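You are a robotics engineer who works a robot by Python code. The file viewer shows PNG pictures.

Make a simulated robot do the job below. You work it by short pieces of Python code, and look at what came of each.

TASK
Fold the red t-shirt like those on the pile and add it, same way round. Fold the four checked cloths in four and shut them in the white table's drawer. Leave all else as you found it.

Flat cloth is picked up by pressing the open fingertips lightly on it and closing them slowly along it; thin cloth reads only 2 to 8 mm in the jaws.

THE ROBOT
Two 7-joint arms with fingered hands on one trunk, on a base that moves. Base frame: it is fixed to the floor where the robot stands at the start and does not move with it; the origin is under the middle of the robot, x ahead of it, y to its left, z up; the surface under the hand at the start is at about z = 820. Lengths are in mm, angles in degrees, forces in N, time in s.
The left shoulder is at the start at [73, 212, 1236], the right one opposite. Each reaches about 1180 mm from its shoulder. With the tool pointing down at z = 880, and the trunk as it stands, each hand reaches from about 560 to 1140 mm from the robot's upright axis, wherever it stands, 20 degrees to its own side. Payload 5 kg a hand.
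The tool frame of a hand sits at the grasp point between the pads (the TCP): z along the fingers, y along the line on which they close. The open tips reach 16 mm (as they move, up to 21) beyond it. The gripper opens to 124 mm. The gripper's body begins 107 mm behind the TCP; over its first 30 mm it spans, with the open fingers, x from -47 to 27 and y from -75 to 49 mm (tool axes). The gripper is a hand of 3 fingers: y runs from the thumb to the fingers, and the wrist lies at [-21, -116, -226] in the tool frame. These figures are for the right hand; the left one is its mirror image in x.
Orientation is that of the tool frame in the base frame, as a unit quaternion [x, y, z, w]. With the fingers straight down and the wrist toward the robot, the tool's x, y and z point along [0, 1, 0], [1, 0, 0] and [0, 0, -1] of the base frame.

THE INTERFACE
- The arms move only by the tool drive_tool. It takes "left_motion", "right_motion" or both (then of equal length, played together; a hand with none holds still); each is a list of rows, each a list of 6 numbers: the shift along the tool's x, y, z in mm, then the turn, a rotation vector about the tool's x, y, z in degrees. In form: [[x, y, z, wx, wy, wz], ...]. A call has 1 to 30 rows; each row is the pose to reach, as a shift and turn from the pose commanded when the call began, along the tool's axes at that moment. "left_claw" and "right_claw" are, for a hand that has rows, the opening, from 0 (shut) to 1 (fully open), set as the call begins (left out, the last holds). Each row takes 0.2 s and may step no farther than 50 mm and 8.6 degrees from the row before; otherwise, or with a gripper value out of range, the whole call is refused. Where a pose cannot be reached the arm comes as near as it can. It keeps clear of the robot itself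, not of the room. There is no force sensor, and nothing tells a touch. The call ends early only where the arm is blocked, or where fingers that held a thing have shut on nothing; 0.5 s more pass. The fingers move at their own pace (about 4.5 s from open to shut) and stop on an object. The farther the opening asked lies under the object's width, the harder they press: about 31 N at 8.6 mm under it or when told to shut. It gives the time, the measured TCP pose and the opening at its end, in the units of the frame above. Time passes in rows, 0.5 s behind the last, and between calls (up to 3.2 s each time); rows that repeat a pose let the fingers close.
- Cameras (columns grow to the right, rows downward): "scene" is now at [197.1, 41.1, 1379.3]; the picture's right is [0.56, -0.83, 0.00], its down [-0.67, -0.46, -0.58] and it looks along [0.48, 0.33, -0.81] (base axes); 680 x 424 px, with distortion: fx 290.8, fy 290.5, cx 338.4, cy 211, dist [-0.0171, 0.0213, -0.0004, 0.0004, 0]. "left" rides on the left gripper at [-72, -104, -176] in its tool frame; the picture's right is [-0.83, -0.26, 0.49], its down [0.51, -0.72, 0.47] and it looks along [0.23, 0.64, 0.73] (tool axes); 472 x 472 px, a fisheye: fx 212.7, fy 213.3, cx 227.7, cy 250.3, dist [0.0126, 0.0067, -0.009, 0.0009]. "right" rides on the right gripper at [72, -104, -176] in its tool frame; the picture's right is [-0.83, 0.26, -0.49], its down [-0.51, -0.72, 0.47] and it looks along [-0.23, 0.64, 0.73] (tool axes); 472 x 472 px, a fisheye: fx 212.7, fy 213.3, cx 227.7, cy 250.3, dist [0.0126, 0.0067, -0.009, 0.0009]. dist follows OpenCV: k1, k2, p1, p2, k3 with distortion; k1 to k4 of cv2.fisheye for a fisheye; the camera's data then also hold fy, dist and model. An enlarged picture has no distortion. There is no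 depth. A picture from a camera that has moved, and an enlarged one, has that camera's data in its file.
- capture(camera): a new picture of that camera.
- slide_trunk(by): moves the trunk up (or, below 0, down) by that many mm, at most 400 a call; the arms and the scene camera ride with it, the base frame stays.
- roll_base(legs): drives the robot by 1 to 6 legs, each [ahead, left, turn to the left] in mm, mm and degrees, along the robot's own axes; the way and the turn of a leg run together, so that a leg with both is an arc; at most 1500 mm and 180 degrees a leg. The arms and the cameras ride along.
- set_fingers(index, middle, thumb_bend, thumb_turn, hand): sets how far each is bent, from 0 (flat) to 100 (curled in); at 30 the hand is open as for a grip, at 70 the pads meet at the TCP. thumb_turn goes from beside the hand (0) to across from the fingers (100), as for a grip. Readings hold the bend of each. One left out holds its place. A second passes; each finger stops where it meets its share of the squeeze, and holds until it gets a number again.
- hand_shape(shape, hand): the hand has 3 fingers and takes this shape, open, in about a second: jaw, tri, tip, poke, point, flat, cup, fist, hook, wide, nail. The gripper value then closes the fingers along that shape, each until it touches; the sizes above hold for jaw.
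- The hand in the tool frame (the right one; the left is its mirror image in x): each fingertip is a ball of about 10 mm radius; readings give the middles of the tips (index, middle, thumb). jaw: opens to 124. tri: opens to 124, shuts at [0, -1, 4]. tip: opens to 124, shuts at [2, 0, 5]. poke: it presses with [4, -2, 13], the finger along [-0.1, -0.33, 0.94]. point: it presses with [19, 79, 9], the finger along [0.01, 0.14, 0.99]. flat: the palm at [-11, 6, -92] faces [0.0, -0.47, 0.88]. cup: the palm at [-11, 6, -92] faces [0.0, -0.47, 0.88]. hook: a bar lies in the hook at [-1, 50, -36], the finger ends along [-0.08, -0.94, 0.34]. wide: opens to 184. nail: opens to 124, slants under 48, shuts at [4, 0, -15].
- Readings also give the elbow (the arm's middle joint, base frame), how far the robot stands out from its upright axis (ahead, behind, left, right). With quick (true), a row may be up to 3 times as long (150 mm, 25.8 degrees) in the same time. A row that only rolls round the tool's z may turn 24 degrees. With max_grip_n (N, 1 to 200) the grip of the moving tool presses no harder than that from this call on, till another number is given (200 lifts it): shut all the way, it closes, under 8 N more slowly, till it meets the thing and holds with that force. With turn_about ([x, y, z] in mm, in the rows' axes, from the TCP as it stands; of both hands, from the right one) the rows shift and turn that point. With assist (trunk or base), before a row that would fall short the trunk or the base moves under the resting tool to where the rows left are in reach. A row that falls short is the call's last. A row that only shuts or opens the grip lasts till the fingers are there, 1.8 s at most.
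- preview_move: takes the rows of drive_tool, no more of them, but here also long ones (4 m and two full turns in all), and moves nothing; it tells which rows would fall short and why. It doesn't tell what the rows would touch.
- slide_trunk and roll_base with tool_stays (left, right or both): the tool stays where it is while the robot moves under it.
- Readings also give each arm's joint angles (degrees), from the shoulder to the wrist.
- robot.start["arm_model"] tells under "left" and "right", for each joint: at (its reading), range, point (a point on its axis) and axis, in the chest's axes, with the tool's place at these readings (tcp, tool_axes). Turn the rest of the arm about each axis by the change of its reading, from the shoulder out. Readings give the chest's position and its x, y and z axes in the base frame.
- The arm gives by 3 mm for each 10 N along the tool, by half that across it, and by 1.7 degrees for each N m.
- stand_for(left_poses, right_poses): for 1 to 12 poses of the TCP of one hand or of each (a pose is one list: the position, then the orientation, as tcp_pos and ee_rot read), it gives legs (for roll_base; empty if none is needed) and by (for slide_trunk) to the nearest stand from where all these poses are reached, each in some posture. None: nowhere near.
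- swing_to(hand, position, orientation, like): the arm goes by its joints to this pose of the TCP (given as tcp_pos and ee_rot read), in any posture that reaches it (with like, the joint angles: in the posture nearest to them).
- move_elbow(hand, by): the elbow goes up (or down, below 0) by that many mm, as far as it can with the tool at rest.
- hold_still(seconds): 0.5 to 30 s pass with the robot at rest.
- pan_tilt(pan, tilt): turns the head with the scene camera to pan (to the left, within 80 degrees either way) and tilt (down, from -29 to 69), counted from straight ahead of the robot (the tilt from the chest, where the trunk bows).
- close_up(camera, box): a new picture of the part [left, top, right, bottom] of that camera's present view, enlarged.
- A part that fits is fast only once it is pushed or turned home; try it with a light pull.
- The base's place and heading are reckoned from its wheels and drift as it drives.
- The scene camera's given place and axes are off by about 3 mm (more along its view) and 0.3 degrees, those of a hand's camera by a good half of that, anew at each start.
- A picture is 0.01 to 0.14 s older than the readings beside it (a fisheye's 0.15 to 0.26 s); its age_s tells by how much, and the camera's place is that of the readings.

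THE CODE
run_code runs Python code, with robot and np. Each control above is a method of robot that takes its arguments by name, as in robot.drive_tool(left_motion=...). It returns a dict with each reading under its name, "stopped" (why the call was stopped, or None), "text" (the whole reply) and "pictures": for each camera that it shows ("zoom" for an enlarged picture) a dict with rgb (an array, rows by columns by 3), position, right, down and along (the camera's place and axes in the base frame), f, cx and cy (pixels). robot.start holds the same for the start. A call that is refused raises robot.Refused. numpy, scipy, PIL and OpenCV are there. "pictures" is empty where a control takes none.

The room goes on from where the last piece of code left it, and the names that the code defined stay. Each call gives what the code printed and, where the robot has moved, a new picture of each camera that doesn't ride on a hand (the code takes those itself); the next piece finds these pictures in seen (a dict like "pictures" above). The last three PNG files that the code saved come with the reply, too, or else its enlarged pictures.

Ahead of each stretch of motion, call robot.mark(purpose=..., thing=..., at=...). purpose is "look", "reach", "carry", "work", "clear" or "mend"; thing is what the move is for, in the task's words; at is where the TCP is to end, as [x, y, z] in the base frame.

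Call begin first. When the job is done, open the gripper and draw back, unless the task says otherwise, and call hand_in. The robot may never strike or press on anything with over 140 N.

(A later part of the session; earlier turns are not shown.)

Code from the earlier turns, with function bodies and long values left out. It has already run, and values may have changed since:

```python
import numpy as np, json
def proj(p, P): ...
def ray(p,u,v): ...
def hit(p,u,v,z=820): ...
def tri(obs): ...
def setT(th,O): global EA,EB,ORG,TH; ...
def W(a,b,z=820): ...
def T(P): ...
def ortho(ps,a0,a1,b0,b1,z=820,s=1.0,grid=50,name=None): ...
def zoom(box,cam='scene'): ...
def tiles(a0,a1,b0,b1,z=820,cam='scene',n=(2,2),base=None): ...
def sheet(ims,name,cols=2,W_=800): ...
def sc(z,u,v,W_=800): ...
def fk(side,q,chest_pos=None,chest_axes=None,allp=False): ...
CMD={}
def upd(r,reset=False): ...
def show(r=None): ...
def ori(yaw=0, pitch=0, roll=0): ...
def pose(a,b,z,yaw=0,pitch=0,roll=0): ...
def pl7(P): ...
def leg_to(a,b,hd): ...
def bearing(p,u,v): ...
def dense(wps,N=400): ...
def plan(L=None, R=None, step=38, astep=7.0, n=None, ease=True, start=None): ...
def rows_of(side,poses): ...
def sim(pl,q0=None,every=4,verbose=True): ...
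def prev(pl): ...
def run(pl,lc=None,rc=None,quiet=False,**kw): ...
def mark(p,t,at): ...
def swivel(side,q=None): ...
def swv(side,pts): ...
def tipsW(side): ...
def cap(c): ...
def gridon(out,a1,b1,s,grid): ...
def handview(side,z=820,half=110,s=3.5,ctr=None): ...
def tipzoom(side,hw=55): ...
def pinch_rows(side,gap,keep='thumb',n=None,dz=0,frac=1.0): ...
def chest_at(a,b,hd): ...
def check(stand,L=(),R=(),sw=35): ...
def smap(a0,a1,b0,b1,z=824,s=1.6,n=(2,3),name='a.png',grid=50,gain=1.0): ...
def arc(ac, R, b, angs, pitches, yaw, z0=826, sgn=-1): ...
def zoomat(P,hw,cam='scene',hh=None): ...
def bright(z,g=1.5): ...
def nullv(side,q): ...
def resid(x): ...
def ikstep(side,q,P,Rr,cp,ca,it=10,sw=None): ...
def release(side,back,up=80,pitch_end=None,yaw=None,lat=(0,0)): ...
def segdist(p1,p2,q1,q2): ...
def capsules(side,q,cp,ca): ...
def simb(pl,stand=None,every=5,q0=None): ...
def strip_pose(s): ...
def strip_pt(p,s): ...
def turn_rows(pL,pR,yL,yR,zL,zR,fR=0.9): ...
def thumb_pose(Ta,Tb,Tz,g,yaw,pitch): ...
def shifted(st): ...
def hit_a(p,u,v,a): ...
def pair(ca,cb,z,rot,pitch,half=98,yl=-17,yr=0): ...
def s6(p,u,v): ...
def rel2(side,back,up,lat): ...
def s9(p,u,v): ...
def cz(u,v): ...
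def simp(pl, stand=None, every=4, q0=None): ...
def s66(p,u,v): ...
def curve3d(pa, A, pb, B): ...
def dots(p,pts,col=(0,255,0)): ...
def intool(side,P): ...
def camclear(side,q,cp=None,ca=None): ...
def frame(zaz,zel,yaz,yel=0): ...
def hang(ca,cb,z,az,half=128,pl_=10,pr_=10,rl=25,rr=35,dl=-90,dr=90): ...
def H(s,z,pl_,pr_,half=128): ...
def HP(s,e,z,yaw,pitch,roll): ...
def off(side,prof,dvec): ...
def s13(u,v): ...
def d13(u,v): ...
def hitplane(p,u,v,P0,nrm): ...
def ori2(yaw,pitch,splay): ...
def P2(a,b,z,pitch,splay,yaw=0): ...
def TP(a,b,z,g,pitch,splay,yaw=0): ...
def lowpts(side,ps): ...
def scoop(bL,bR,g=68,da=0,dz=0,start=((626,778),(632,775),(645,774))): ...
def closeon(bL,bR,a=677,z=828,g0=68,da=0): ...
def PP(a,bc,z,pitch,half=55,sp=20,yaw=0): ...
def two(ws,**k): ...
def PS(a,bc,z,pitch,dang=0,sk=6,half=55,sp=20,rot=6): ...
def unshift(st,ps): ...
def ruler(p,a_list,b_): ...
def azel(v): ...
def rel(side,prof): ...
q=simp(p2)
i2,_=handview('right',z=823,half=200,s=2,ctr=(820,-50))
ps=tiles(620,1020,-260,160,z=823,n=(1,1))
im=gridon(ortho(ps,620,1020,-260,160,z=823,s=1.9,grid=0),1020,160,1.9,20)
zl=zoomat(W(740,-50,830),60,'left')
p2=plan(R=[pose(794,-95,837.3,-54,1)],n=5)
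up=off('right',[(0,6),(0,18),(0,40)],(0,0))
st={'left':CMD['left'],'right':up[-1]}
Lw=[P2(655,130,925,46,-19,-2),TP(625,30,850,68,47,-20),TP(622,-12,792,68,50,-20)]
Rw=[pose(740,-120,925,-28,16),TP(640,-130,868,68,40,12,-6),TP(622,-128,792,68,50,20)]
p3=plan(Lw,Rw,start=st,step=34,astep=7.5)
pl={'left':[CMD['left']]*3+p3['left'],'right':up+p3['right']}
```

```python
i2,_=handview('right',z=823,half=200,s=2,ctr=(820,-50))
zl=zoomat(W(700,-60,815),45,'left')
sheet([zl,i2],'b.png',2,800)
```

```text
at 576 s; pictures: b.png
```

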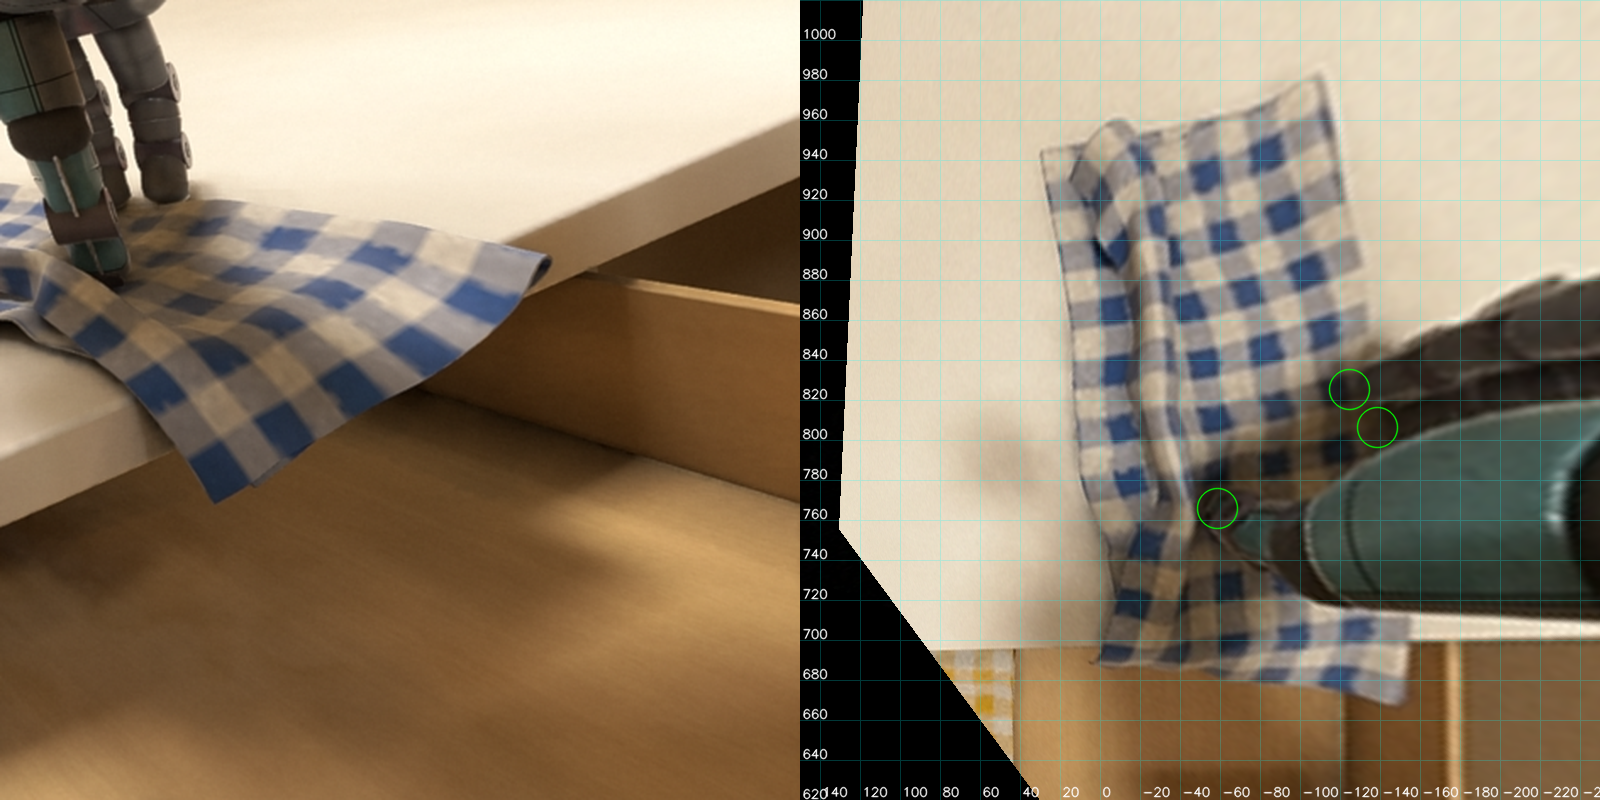

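```python
Lw=[P2(655,120,925,46,-19,-2),TP(625,5,850,68,47,-21),TP(624,-42,790,68,50,-22)]
Rw=[pose(740,-125,925,-28,16),TP(640,-138,868,68,40,14,-6),TP(624,-135,790,68,50,22)]
p3=plan(Lw,Rw,start=st,step=34,astep=7.5)
pl={'left':[CMD['left']]*3+p3['left'],'right':up+p3['right']}
r=prev(pl); simp(pl); simb(pl,every=0)
print([round(np.linalg.norm((a[0]+a[1].apply([-72,-104,-176]))-(b[0]+b[1].apply([72,-104,-176])))) for a,b in zip(pl['left'],pl['right'])][-6:])
if 'every row' in r['text']:
    mark('reach','blue checked cloth',Rw[-1]); run(pl)
    zs=zoomat(W(685,-80,810),55); zl=zoomat(W(685,-80,810),80,'left'); zr=zoomat(W(685,-80,810),80,'right')
    sheet([zl,zr,zs],'b.png',2,800)
```

```text
preview: every row is in reach
left plain: elbow end [161. 415. 936.] b range 415.0 624.0 z min 936.0 q [ 12.  27. -54. 106. -76. -38. 110.] e 0.0
right plain: elbow end [  58. -467.  978.] b range -515.0 -244.0 z min 956.0 q [ -4.  36. -28. 109. -95. -19. 135.] e 0.0
arms apart 19 max ik err 0.0 b range -485 545
[105, 100, 97, 95, 94, 94]
left tcp [649.5 -41.3 826.3] err [-0.6 -0.4  0.8] rot err [ 0.1  0.2 -0. ] gap 68.0 elb [159. 414. 935.] q [11.7, 26.9, -53.7, 105.8, -75.9, -37.4, 109.9]
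    tips [[-9.3, 44.6, 5.6], [15.4, 43.9, 5.2], [0.3, -45.0, 3.1]] bend [48.0, 48.0, 48.0, 100.0]
right tcp [ 649.7 -136.3  826.2] err [-0.4 -0.2  0.7] rot err [ 0.2 -0.1 -0.4] gap 68.0 elb [  66. -478.  984.] q [-3.1, 37.5, -29.8, 109.0, -93.1, -20.6, 133.7]
    tips [[8.2, 43.7, 5.1], [-15.5, 43.6, 4.8], [-0.3, -44.7, 4.4]] bend [48.0, 48.0, 48.0, 100.0]
t 580.5 base [100.  11.] -0.1 out [600.0, 260.0, 490.0, 590.0] chest [  94.   10. 1376.] trunk [-556.0, 7.0] head [4.9, 55.9]
at 581 s; pictures: scene, b.png
```

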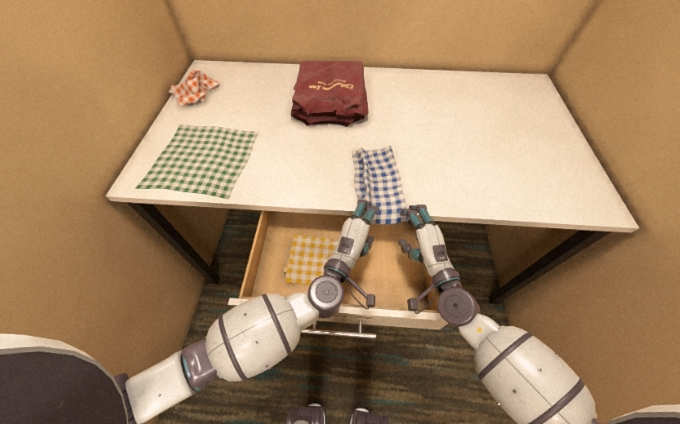

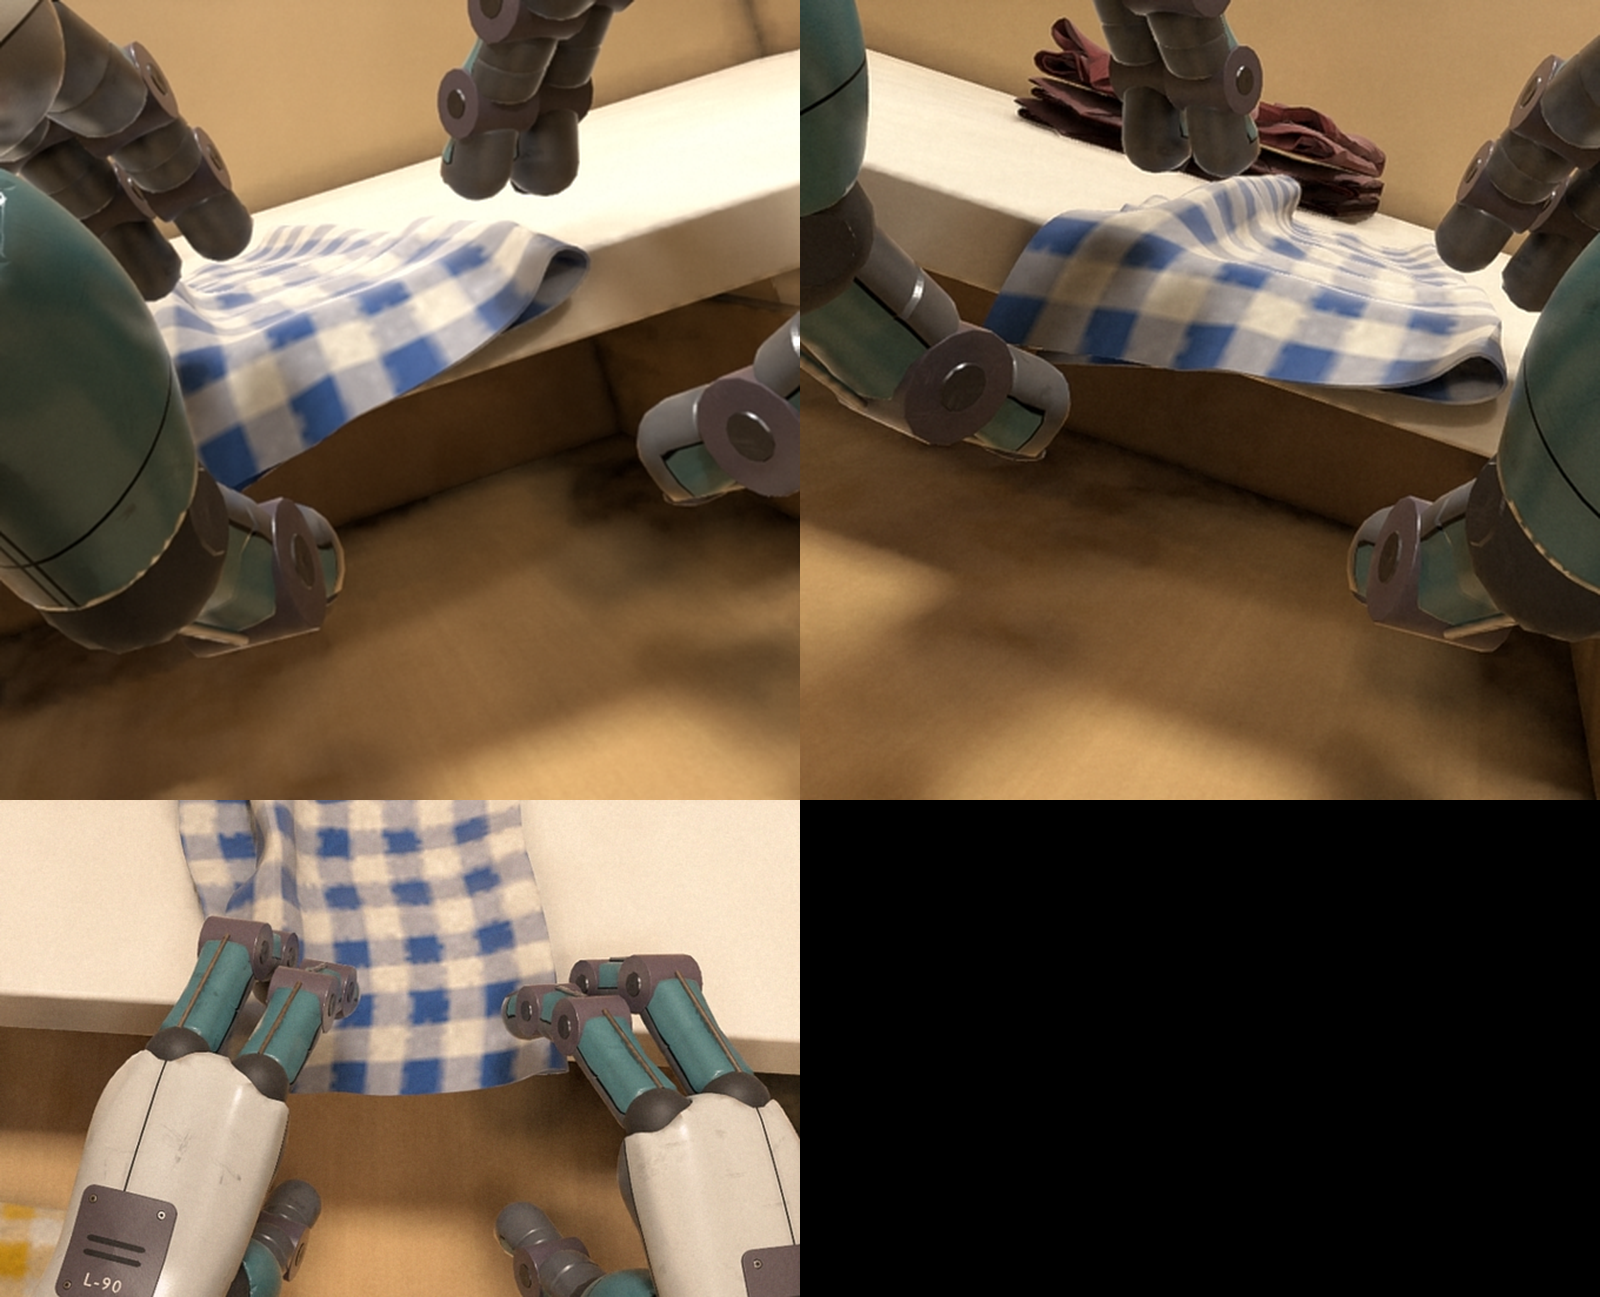

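```python
for nm,o in {'sq2 l':[sc(zl,310,448),sc(zr,282,356)],'sq2 r':[sc(zl,347,422),sc(zr,322,358)],'sq3 l':[sc(zl,405,393),sc(zr,375,368),sc(zs,325,294)],'sq4 r':[sc(zl,502,330),sc(zr,525,385),sc(zs,438,294)],'fold':[sc(zl,588,262),sc(zr,706,378),sc(zs,569,271)]}.items():
    X,e=tri(o); print(nm,T(X).round(),np.round(e,1),'hands',T(tri(o[:2])[0]).round())
print('edge L'); curve3d(zl,[(240,488),(310,448),(347,422),(405,393),(445,368),(502,330),(560,302)],zr,[(190,340),(230,350),(322,358),(420,370),(525,385),(620,402),(680,403)])
for uv in [(600,232),(790,160)]: print(T(hit(*sc(zl,*uv),820)).round())
for uv in [(580,342),(790,270)]: print(T(hit(*sc(zl,*uv),794)).round())
for uv in [(70,165),(230,220)]: print(T(hit(*sc(zr,*uv),820)).round())
```

```text
sq2 l [625. -54. 810.] [1.9 1.9] hands [625. -54. 810.]
sq2 r [625. -63. 812.] [1.7 1.7] hands [625. -63. 812.]
sq3 l [660. -66. 805.] [17.7  1.5 16.5] hands [622. -77. 815.]
sq4 r [ 661. -103.  812.] [9.3 1.7 9.5] hands [ 641. -107.  817.]
fold [ 674. -147.  822.] [5.7 6.7 1.7] hands [ 681. -149.  821.]
edge L
(240, 488) [616. -38. 810.] 1.9
(310, 448) [590. -52. 819.] 0.3
(347, 422) [598. -60. 819.] 0.0
(405, 393) [590. -71. 823.] 0.0
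(445, 368) [592. -79. 824.] 0.0
(502, 330) [600. -94. 826.] 0.0
(560, 302) [ 595. -104.  829.] 0.0
[ 693. -160.  820.]
[ 711. -236.  820.]
[ 682. -140.  794.]
[ 684. -208.  794.]
[734.  89. 820.]
[728.  23. 820.]
at 581 s; pictures: none, as the robot has not moved
```

```python
for nm,o in {'sq2 r':[sc(zl,257,478),sc(zr,322,358)],'sq3 l':[sc(zl,310,448),sc(zr,375,368),sc(zs,325,294)],'sq3 r':[sc(zl,347,422),sc(zr,425,370),sc(zs,363,294)],'sq4 r':[sc(zl,445,368),sc(zr,525,385),sc(zs,438,294)],'sq5 r':[sc(zl,512,322),sc(zr,615,385),sc(zs,518,283)]}.items():
    X,e=tri(o); print(nm,T(X).round(),np.round(e,1),'hands',T(tri(o[:2])[0]).round())
```

```text
sq2 r [678. -42. 793.] [5.5 5.5] hands [678. -42. 793.]
sq3 l [672. -56. 797.] [4.1 7.  5.4] hands [678. -58. 796.]
sq3 r [671. -69. 801.] [4.3 7.5 4. ] hands [684. -70. 798.]
sq4 r [669. -99. 807.] [4.1 6.7 3.4] hands [ 681. -101.  804.]
sq5 r [ 673. -124.  813.] [6.7 6.1 2.6] hands [ 687. -125.  810.]
at 581 s; pictures: none, as the robot has not moved
```

```python
pL=[(628,780),(636,774),(650,772),(666,772),(682,773),(693,775),(691,782),(685,789),(680,798),(677,809),(675,820),(675,828)]
pR=[(628,788),(636,787),(648,787),(660,788),(672,790),(680,793),(682,798),(683,804),(683,811),(683,818),(684,824),(685,829)]
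pl={'left':[TP(a,-42,z,68,50,-22) for a,z in pL],'right':[TP(a,-135,z,68,50,22) for a,z in pR]}
run(pl)
zs=zoomat(W(685,-80,810),55); zl=zoomat(W(685,-90,830),80,'left'); zr=zoomat(W(685,-80,830),80,'right')
sheet([zl,zr,zs],'b.png',2,800)
```

```text
left tcp [700.4 -41.1 863.6] err [-0.8 -0.2  0.1] rot err [-0.1  0.1 -0. ] gap 68.0 elb [198. 410. 939.] q [16.9, 26.4, -52.4, 106.1, -66.3, -36.2, 103.0]
    tips [[-9.3, 44.6, 5.6], [15.4, 43.9, 5.2], [0.3, -45.0, 3.1]] bend [48.0, 48.0, 48.0, 100.0]
right tcp [ 710.5 -136.2  864.9] err [-0.7 -0.   0.4] rot err [ 0.3 -0.  -0.4] gap 68.0 elb [ 109. -470.  975.] q [3.3, 36.2, -28.4, 108.7, -74.5, -16.6, 117.3]
    tips [[8.2, 43.7, 5.1], [-15.5, 43.6, 4.8], [-0.3, -44.7, 4.4]] bend [48.0, 48.0, 48.0, 100.0]
t 583.3 base [100.  11.] -0.1 out [660.0, 260.0, 490.0, 580.0] chest [  94.   10. 1376.] trunk [-556.0, 7.0] head [4.9, 55.9]
at 583 s; pictures: scene, b.png
```

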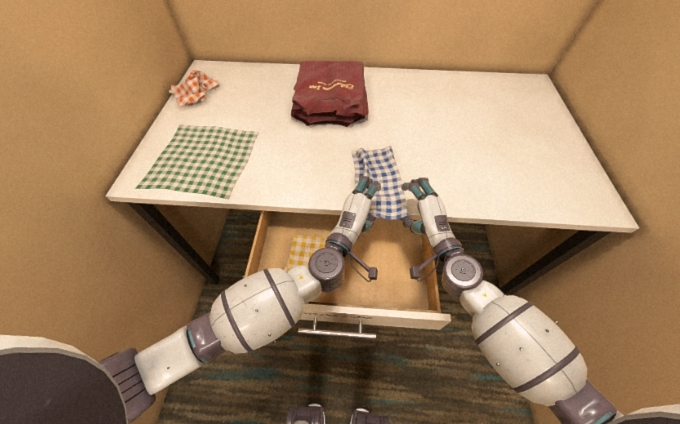

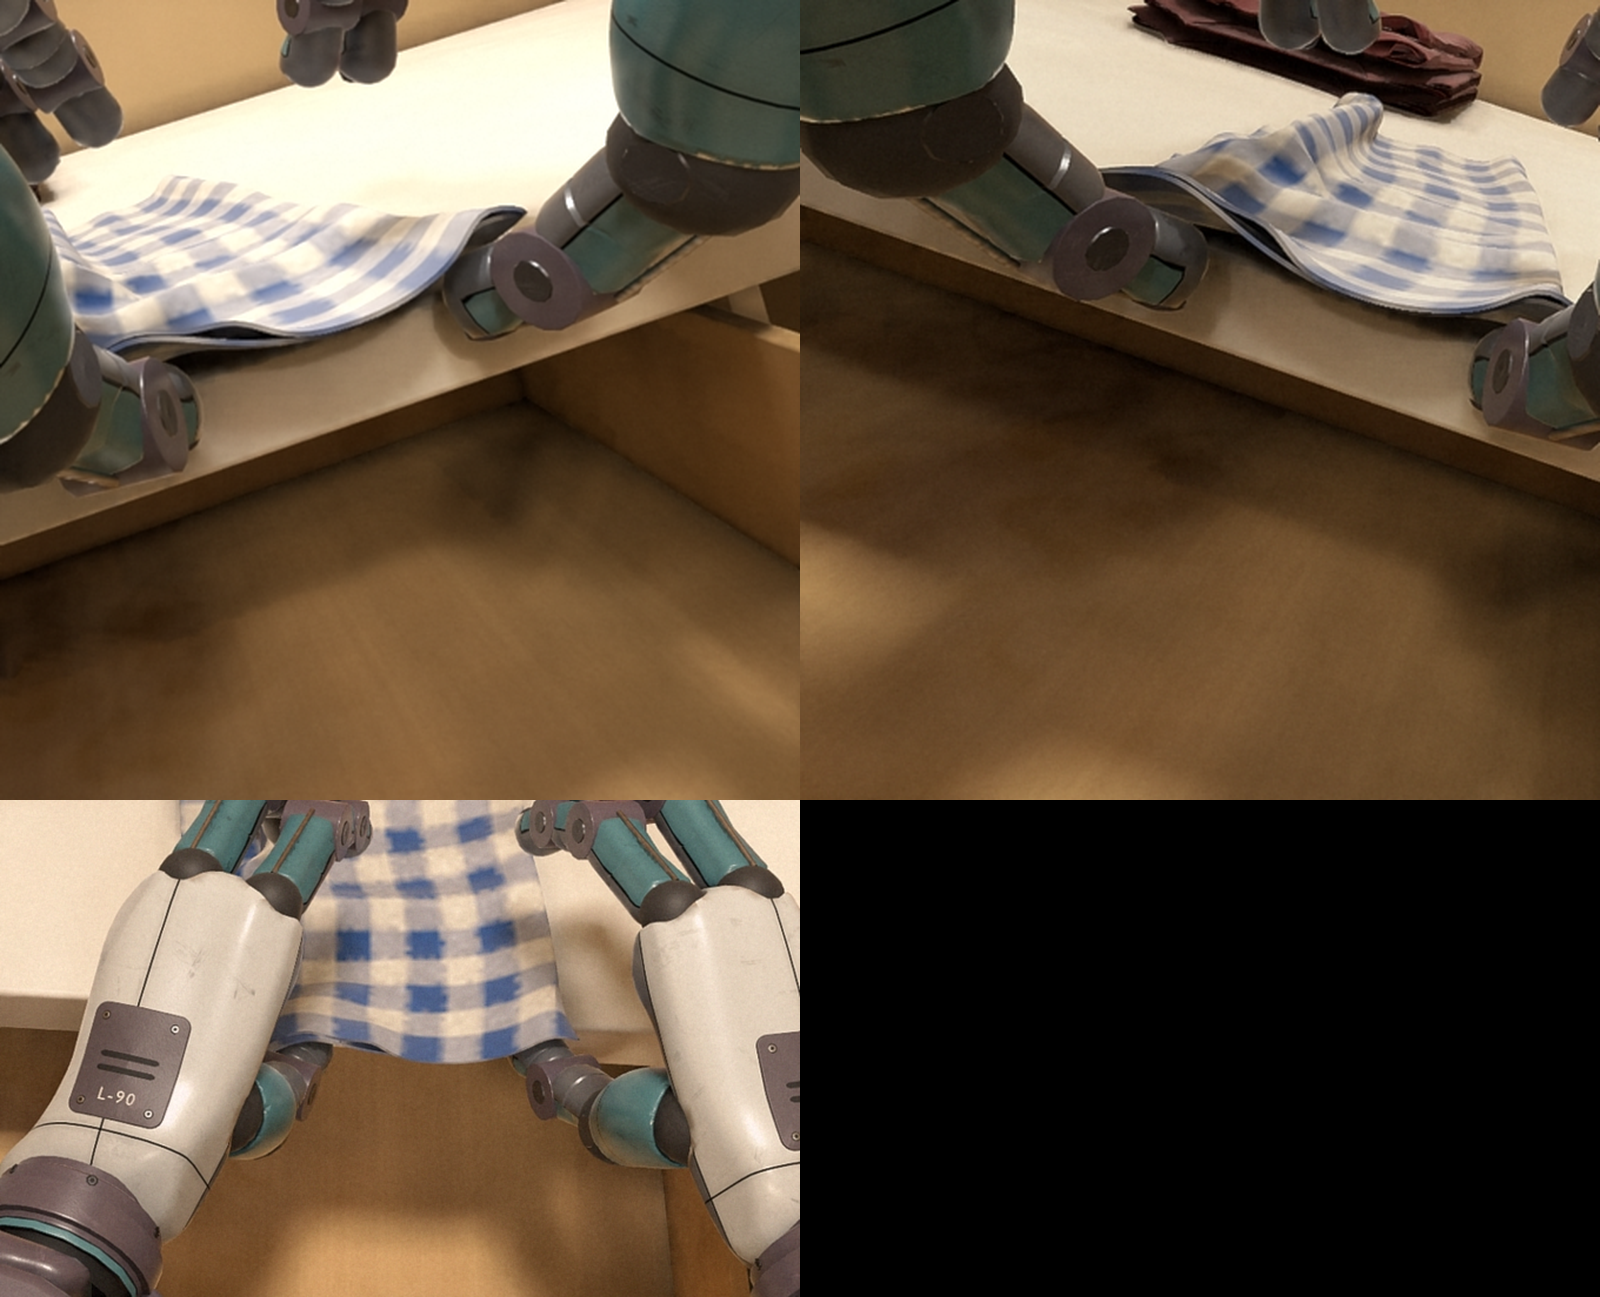

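```python
gs=[max(0,68-5.4*(i+1)) for i in range(15)]
pl={'left':[TP(675+5*min(1,(i+1)/6),-42,828+0.1*i,gg,50-4*min(1,(i+1)/10),-22) for i,gg in enumerate(gs)],
    'right':[TP(685+3*min(1,(i+1)/6),-135,829+0.2*i,gg,50-4*min(1,(i+1)/10),22) for i,gg in enumerate(gs)]}
run(pl,lc=0,rc=0)
zs=zoomat(W(685,-85,830),40); zl=zoomat(W(685,-90,835),70,'left'); zr=zoomat(W(685,-80,835),70,'right')
sheet([zl,zr,zs],'b.png',2,800)
```

```text
left tcp [684.7 -40.9 838.6] err [-0.2 -0.   0.1] rot err [-0.2 -0.   0. ] gap 0.0 elb [192. 414. 939.] q [16.2, 26.9, -53.4, 106.1, -62.7, -37.0, 101.7]
    tips [[-9.4, 3.8, 5.3], [15.2, -0.3, 3.5], [0.0, -13.1, 4.4]] bend [70.0, 72.0, 70.0, 100.0]
right tcp [ 692.2 -135.7  841.9] err [-0.8  0.5  1. ] rot err [ 0.1 -0.1 -0.4] gap 0.0 elb [ 107. -483.  985.] q [3.0, 38.3, -30.9, 109.2, -67.0, -18.5, 112.5]
    tips [[8.9, 5.5, 6.0], [-17.1, 0.8, 4.0], [-1.6, -10.5, 4.0]] bend [69.0, 72.0, 70.0, 100.0]
t 586.7 base [100.  11.] -0.1 out [620.0, 260.0, 490.0, 590.0] chest [  94.   10. 1375.] trunk [-556.0, 7.0] head [4.9, 55.9]
at 587 s; pictures: scene, b.png
```

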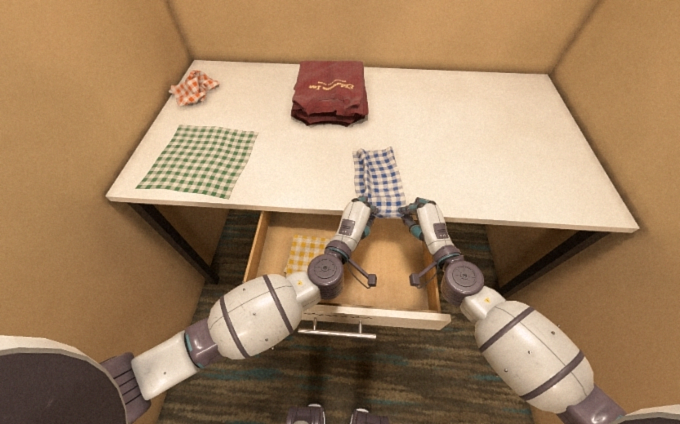

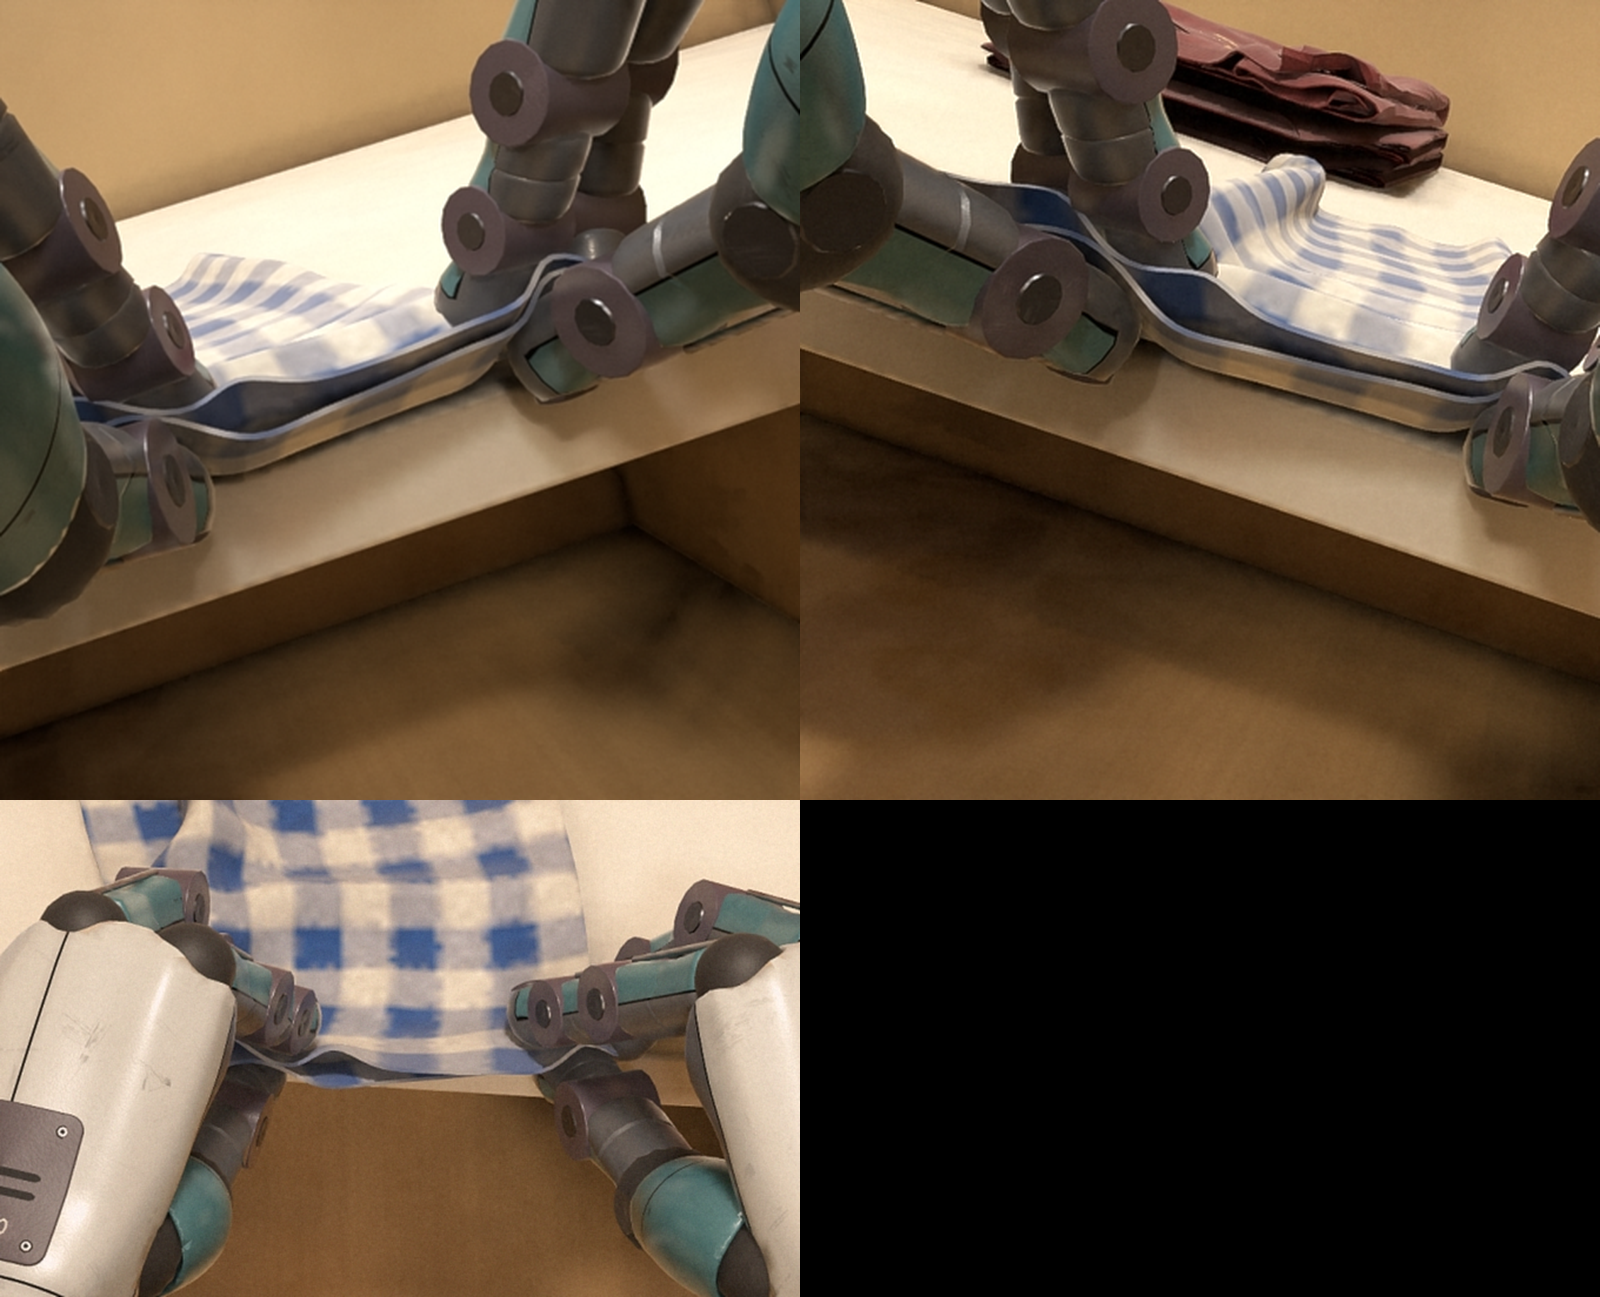

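```python
H=47.5
ws=[PP(702,-86,900,44,H,22),PP(720,-78,1020,38,H,22),PP(720,-70,1140,32,H,22)]
pl=two(ws,step=32); r=prev(pl); q=simp(pl); print([camclear(s,q[s]) for s in q])
if 'every row' in r['text']:
    mark('carry','blue checked cloth',ws[-1][1]); run(pl,quiet=True)
    upd(robot.roll_base(legs=[leg_to(3,0,0)]),True); show()
    C=(CMD['left'][0]+CMD['right'][0])/2-np.array([0,0,150])
    zs=zoomat(C,110); zl=zoomat(C,130,'left'); zr=zoomat(C,130,'right')
    sheet([zl,zr,zs],'b.png',2,800)
```

```text
preview: every row is in reach
left plain: elbow end [ 383.  455. 1051.] b range 416.0 459.0 z min 942.0 q [ 46.  32. -51. 132.   1. -72.  70.] e 0.0
right plain: elbow end [ 294. -598. 1172.] b range -598.0 -490.0 z min 989.0 q [ 45.  59. -48. 135.  10. -54.  79.] e 0.0
[(106, 0), (106, 0)]
left tcp [ 623.9  -32.7 1139.2] err [0. 0. 0.] rot err [0. 0. 0.] gap 0.0 elb [ 286.  445. 1051.] q [45.4, 32.4, -50.7, 131.8, 0.8, -72.1, 69.6]
    tips [[-9.4, 3.8, 5.3], [15.2, -0.3, 3.5], [0.0, -13.1, 4.4]] bend [70.0, 72.0, 70.0, 100.0]
right tcp [ 625.7 -125.5 1140.8] err [0. 0. 0.] rot err [0. 0. 0.] gap 0.0 elb [ 202. -607. 1171.] q [45.7, 58.8, -48.4, 134.9, 11.3, -54.6, 78.1]
    tips [[9.5, 5.0, 6.1], [-13.4, 1.8, 4.1], [0.5, -10.1, 5.0]] bend [69.0, 71.0, 70.0, 100.0]
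t 592.8 base [ 7. -0.] 0.1 out [660.0, 260.0, 540.0, 700.0] chest [-1.000e+00  0.000e+00  1.376e+03] trunk [-556.0, 7.0] head [4.9, 55.9]
at 593 s; pictures: scene, b.png
```

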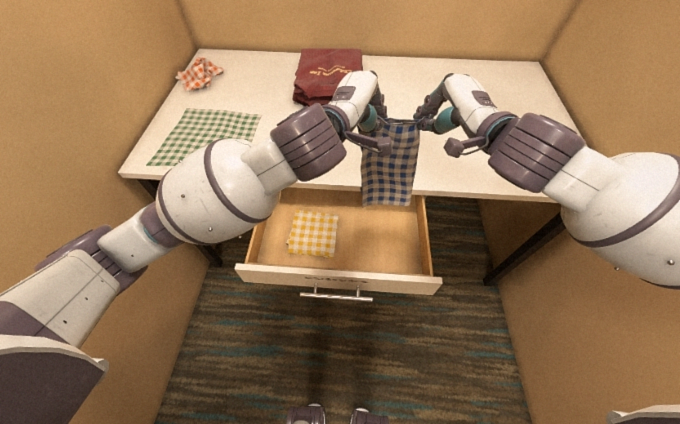

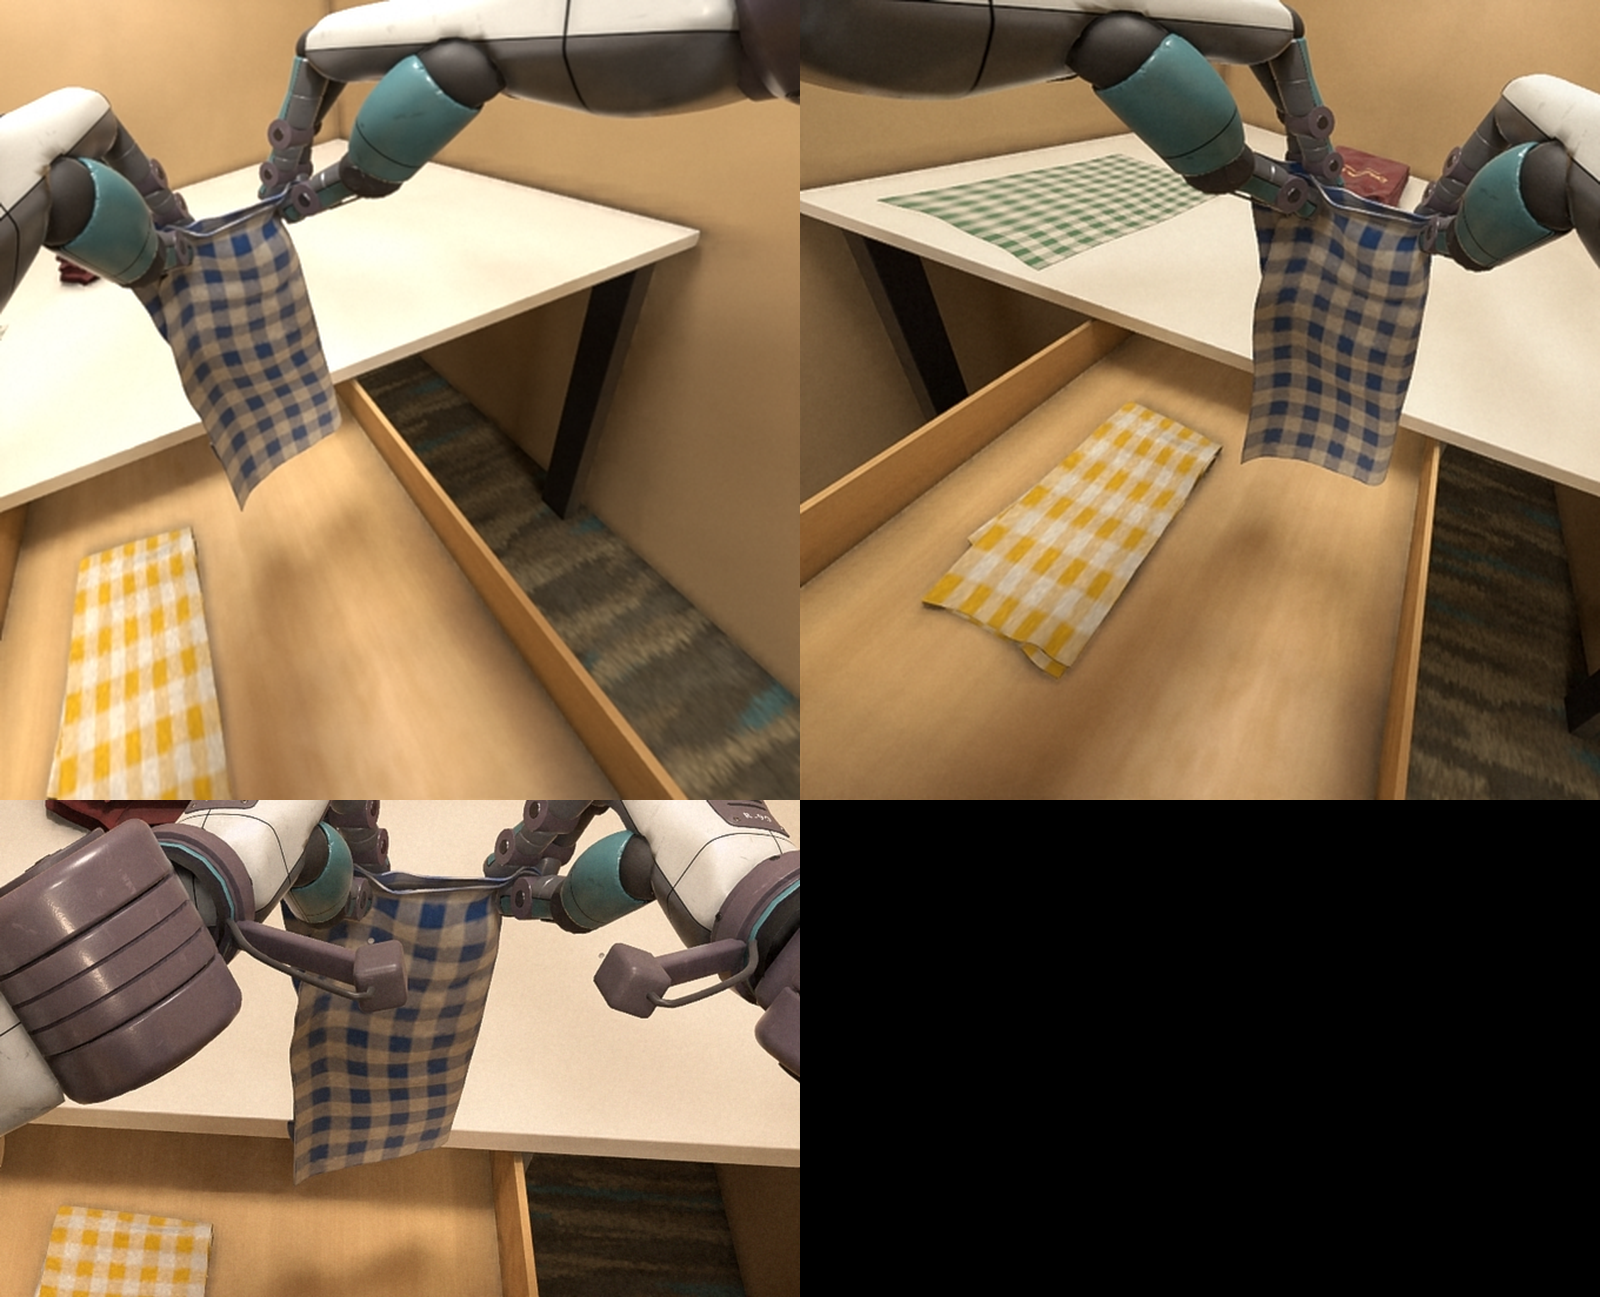

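```python
for nm,o in {'BL':[sc(zl,242,510),sc(zr,440,463),sc(zs,296,383)],'BR':[sc(zl,340,428),sc(zr,578,485),sc(zs,446,348)]}.items():
    X,e=tri(o); print(nm,T(X).round(),np.round(e,1))
def PQ(a,bc,z,pitch,da=0,dz=0,half=47,sp=22,yaw=0): return P2(a+da,bc+half,z+dz,pitch,-sp,yaw),P2(a-da,bc-half,z-dz,pitch,sp,yaw)
bc=-72
ws=[PQ(565,bc,1085,34),PQ(505,bc,1025,34),PQ(497,bc,1000,32),PQ(540,bc,978,28),PQ(590,bc,937,22),PQ(664,bc,864,12)]
pl=two(ws,step=26); print(len(pl['left'])); r=prev(pl); q=simp(pl); print([camclear(s,q[s]) for s in q]); 
for m in (6,10,14): simp({k:v[:m] for k,v in pl.items()})
```

```text
BL [591. -19. 868.] [1.8 2.7 4.1]
BR [ 603. -133.  901.] [ 4.1 15.1 11.3]
28
preview: every row is in reach
left plain: elbow end [ 250.  439. 1019.] b range 439.0 481.0 z min 997.0 q [ 39.  32. -58. 106.   7. -54.  73.] e 0.0
right plain: elbow end [ 219. -552. 1100.] b range -619.0 -552.0 z min 1100.0 q [ 42.  49. -61. 109.  15. -42.  76.] e 0.0
[(106, 0), (106, 0)]
left plain: elbow end [ 246.  461. 1032.] b range 447.0 461.0 z min 1032.0 q [ 39.  35. -53. 135.  -6. -70.  72.] e 0.0
right plain: elbow end [ 170. -611. 1153.] b range -611.0 -607.0 z min 1153.0 q [ 38.  60. -49. 138.   1. -54.  83.] e 0.0
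left plain: elbow end [ 194.  473. 1011.] b range 447.0 473.0 z min 1011.0 q [ 32.  36. -55. 138. -16. -68.  74.] e 0.0
right plain: elbow end [ 127. -617. 1140.] b range -617.0 -607.0 z min 1140.0 q [ 28.  61. -49. 141. -12. -53.  88.] e 0.0
left plain: elbow end [148. 481. 997.] b range 447.0 481.0 z min 997.0 q [ 25.  38. -58. 137. -22. -64.  78.] e 0.0
right plain: elbow end [  94. -616. 1125.] b range -619.0 -607.0 z min 1125.0 q [ 20.  61. -51. 140. -20. -50.  92.] e 0.0
at 596 s; pictures: scene
```

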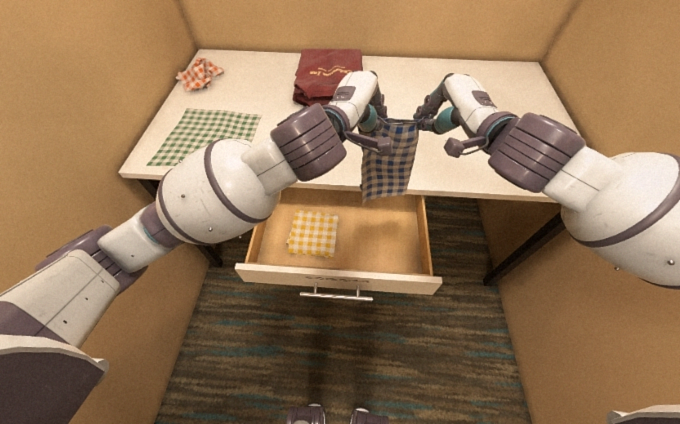

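```python
C=W(625,-65,865)
zs=zoomat(C,50); zl=zoomat(C,70,'left'); zr=zoomat(C,70,'right')
sheet([zl,zr,zs],'b.png',2,800)
```

```text
at 596 s; pictures: b.png
```

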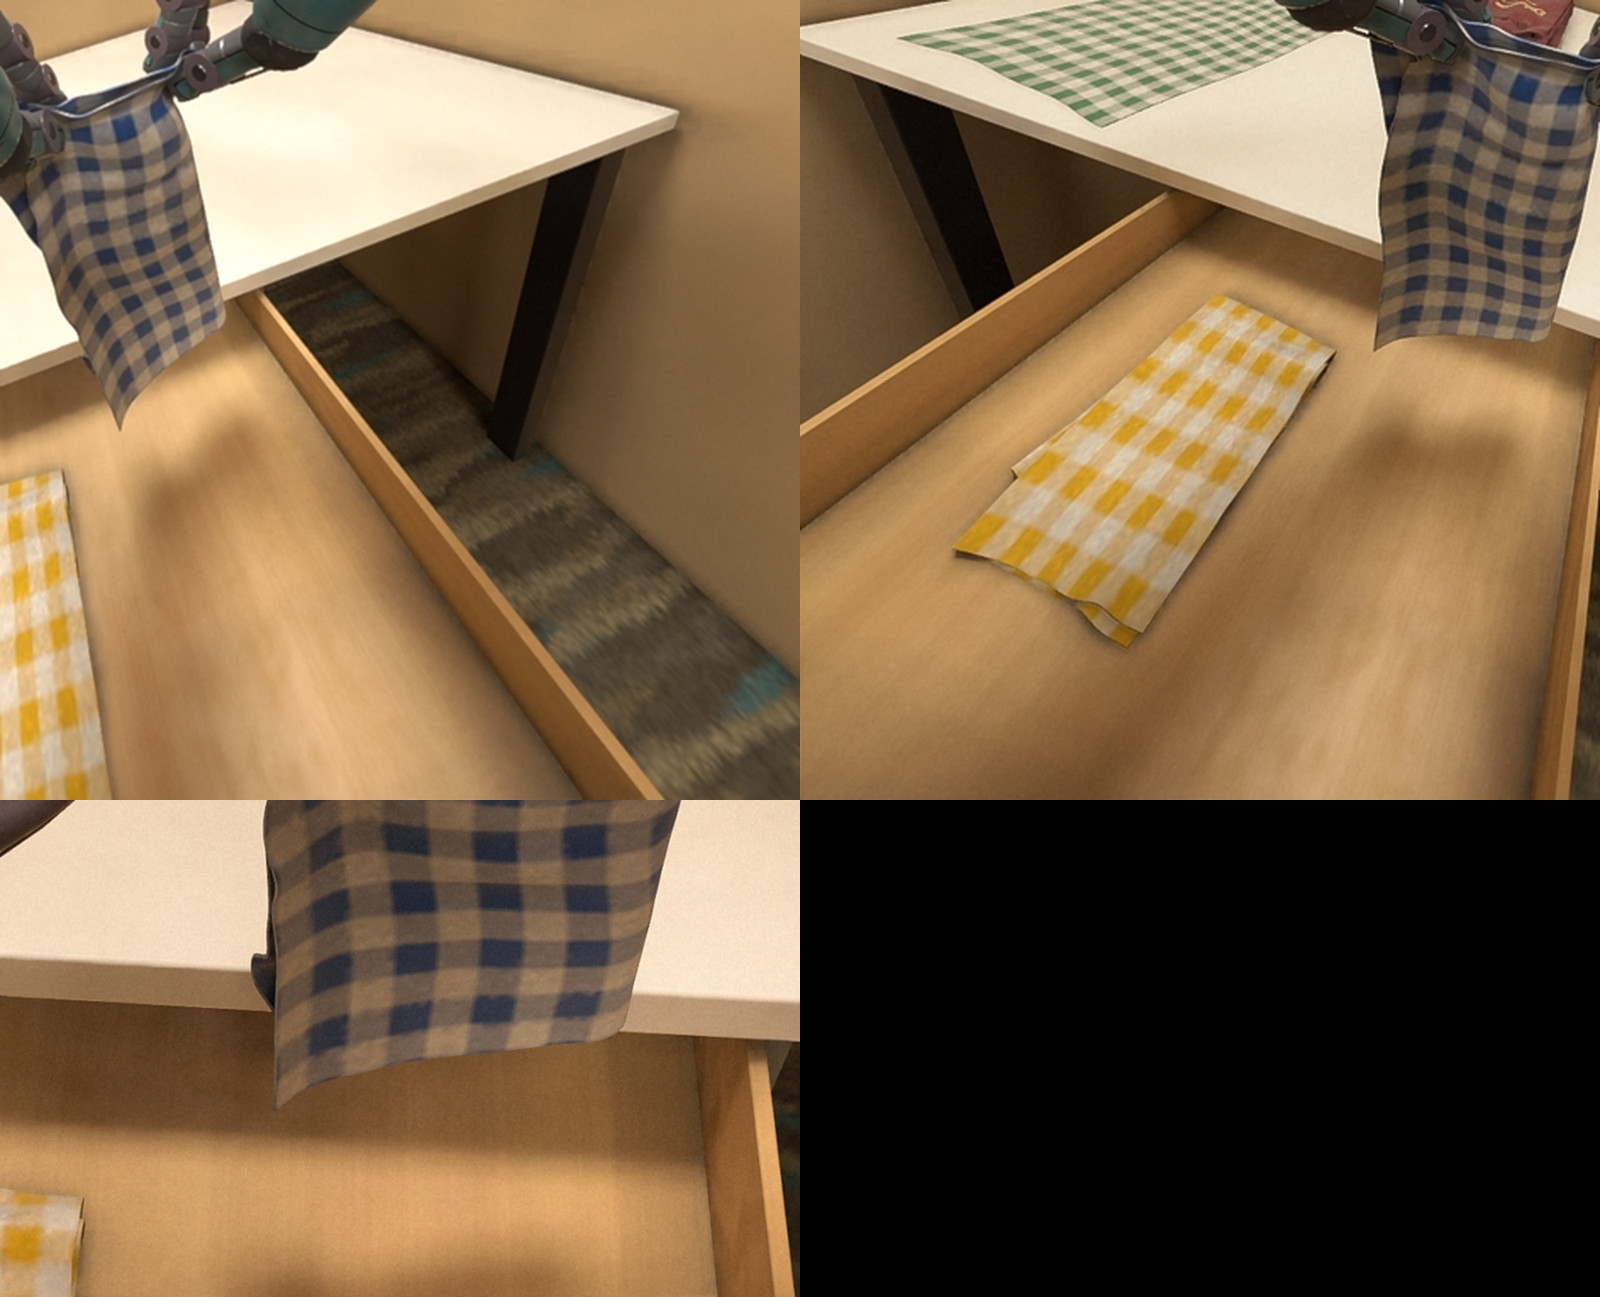

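```python
for nm,o in {'BL':[sc(zl,120,430),sc(zr,574,350),sc(zs,277,309)],'BR':[sc(zl,222,322),sc(zr,742,340),sc(zs,618,230)]}.items():
    X,e=tri(o); print(nm,T(X).round(),np.round(e,1))
show()
```

```text
BL [606. -20. 853.] [1.8 2.5 2. ]
BR [ 656. -143.  846.] [1.5 1.5 1.3]
left tcp [ 623.9  -32.7 1139.2] err [0. 0. 0.] rot err [0. 0. 0.] gap 0.0 elb [ 286.  445. 1051.] q [45.4, 32.4, -50.7, 131.8, 0.8, -72.1, 69.6]
    tips [[-9.4, 3.8, 5.3], [15.2, -0.3, 3.5], [0.0, -13.1, 4.4]] bend [70.0, 72.0, 70.0, 100.0]
right tcp [ 625.7 -125.5 1140.8] err [0. 0. 0.] rot err [0. 0. 0.] gap 0.0 elb [ 202. -607. 1171.] q [45.7, 58.8, -48.4, 134.9, 11.3, -54.6, 78.1]
    tips [[9.5, 5.0, 6.1], [-13.4, 1.8, 4.1], [0.5, -10.1, 5.0]] bend [69.0, 71.0, 70.0, 100.0]
t 592.8 base [ 7. -0.] 0.1 out [660.0, 260.0, 540.0, 700.0] chest [-1.000e+00  0.000e+00  1.376e+03] trunk [-556.0, 7.0] head [4.9, 55.9]
at 596 s; pictures: none, as the robot has not moved
```

```python
bc=-72
ws=[PQ(565,bc,1088,34,3),PQ(503,bc,1028,34,7),PQ(492,bc,1001,32,8),PQ(538,bc,984,28,5),PQ(592,bc,942,22,2),PQ(664,bc,864,12)]
pl=two(ws,step=26); r=prev(pl)
if 'every row' in r['text']:
    mark('carry','blue checked cloth',ws[-1][1]); run(pl)
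    ps=tiles(440,700,-220,100,z=708,n=(1,1)); im=gridon(ortho(ps,440,700,-220,100,z=708,s=2.5,grid=0),700,100,2.5,20)
    i1,_=handview('left',z=708,half=130,s=3,ctr=(580,-60)); i2,_=handview('right',z=708,half=130,s=3,ctr=(580,-60))
    sheet([i1,i2,im],'b.png',2,800)
```

```text
preview: every row is in reach
left tcp [663.4 -25.2 864.7] err [-0.6 -0.2  0.7] rot err [-0.1 -0.3  0.1] gap 0.0 elb [ 247.  437. 1018.] q [38.9, 31.6, -57.5, 106.3, 7.5, -53.4, 72.5]
    tips [[-9.4, 3.8, 5.3], [15.2, -0.3, 3.5], [0.0, -13.1, 4.4]] bend [70.0, 72.0, 70.0, 100.0]
right tcp [ 662.9 -118.5  864.8] err [-1.1  0.5  0.8] rot err [ 0.1 -0.1 -0.2] gap 0.0 elb [ 218. -552. 1100.] q [41.5, 49.0, -60.6, 108.9, 15.1, -42.0, 75.5]
    tips [[9.5, 5.0, 6.1], [-14.0, 2.1, 5.0], [-0.3, -8.2, 4.3]] bend [69.0, 71.0, 70.0, 100.0]
t 603.1 base [ 7. -0.] 0.1 out [700.0, 260.0, 530.0, 650.0] chest [  -3.    0. 1376.] trunk [-556.0, 7.0] head [4.9, 55.9]
at 603 s; pictures: scene, b.png
```

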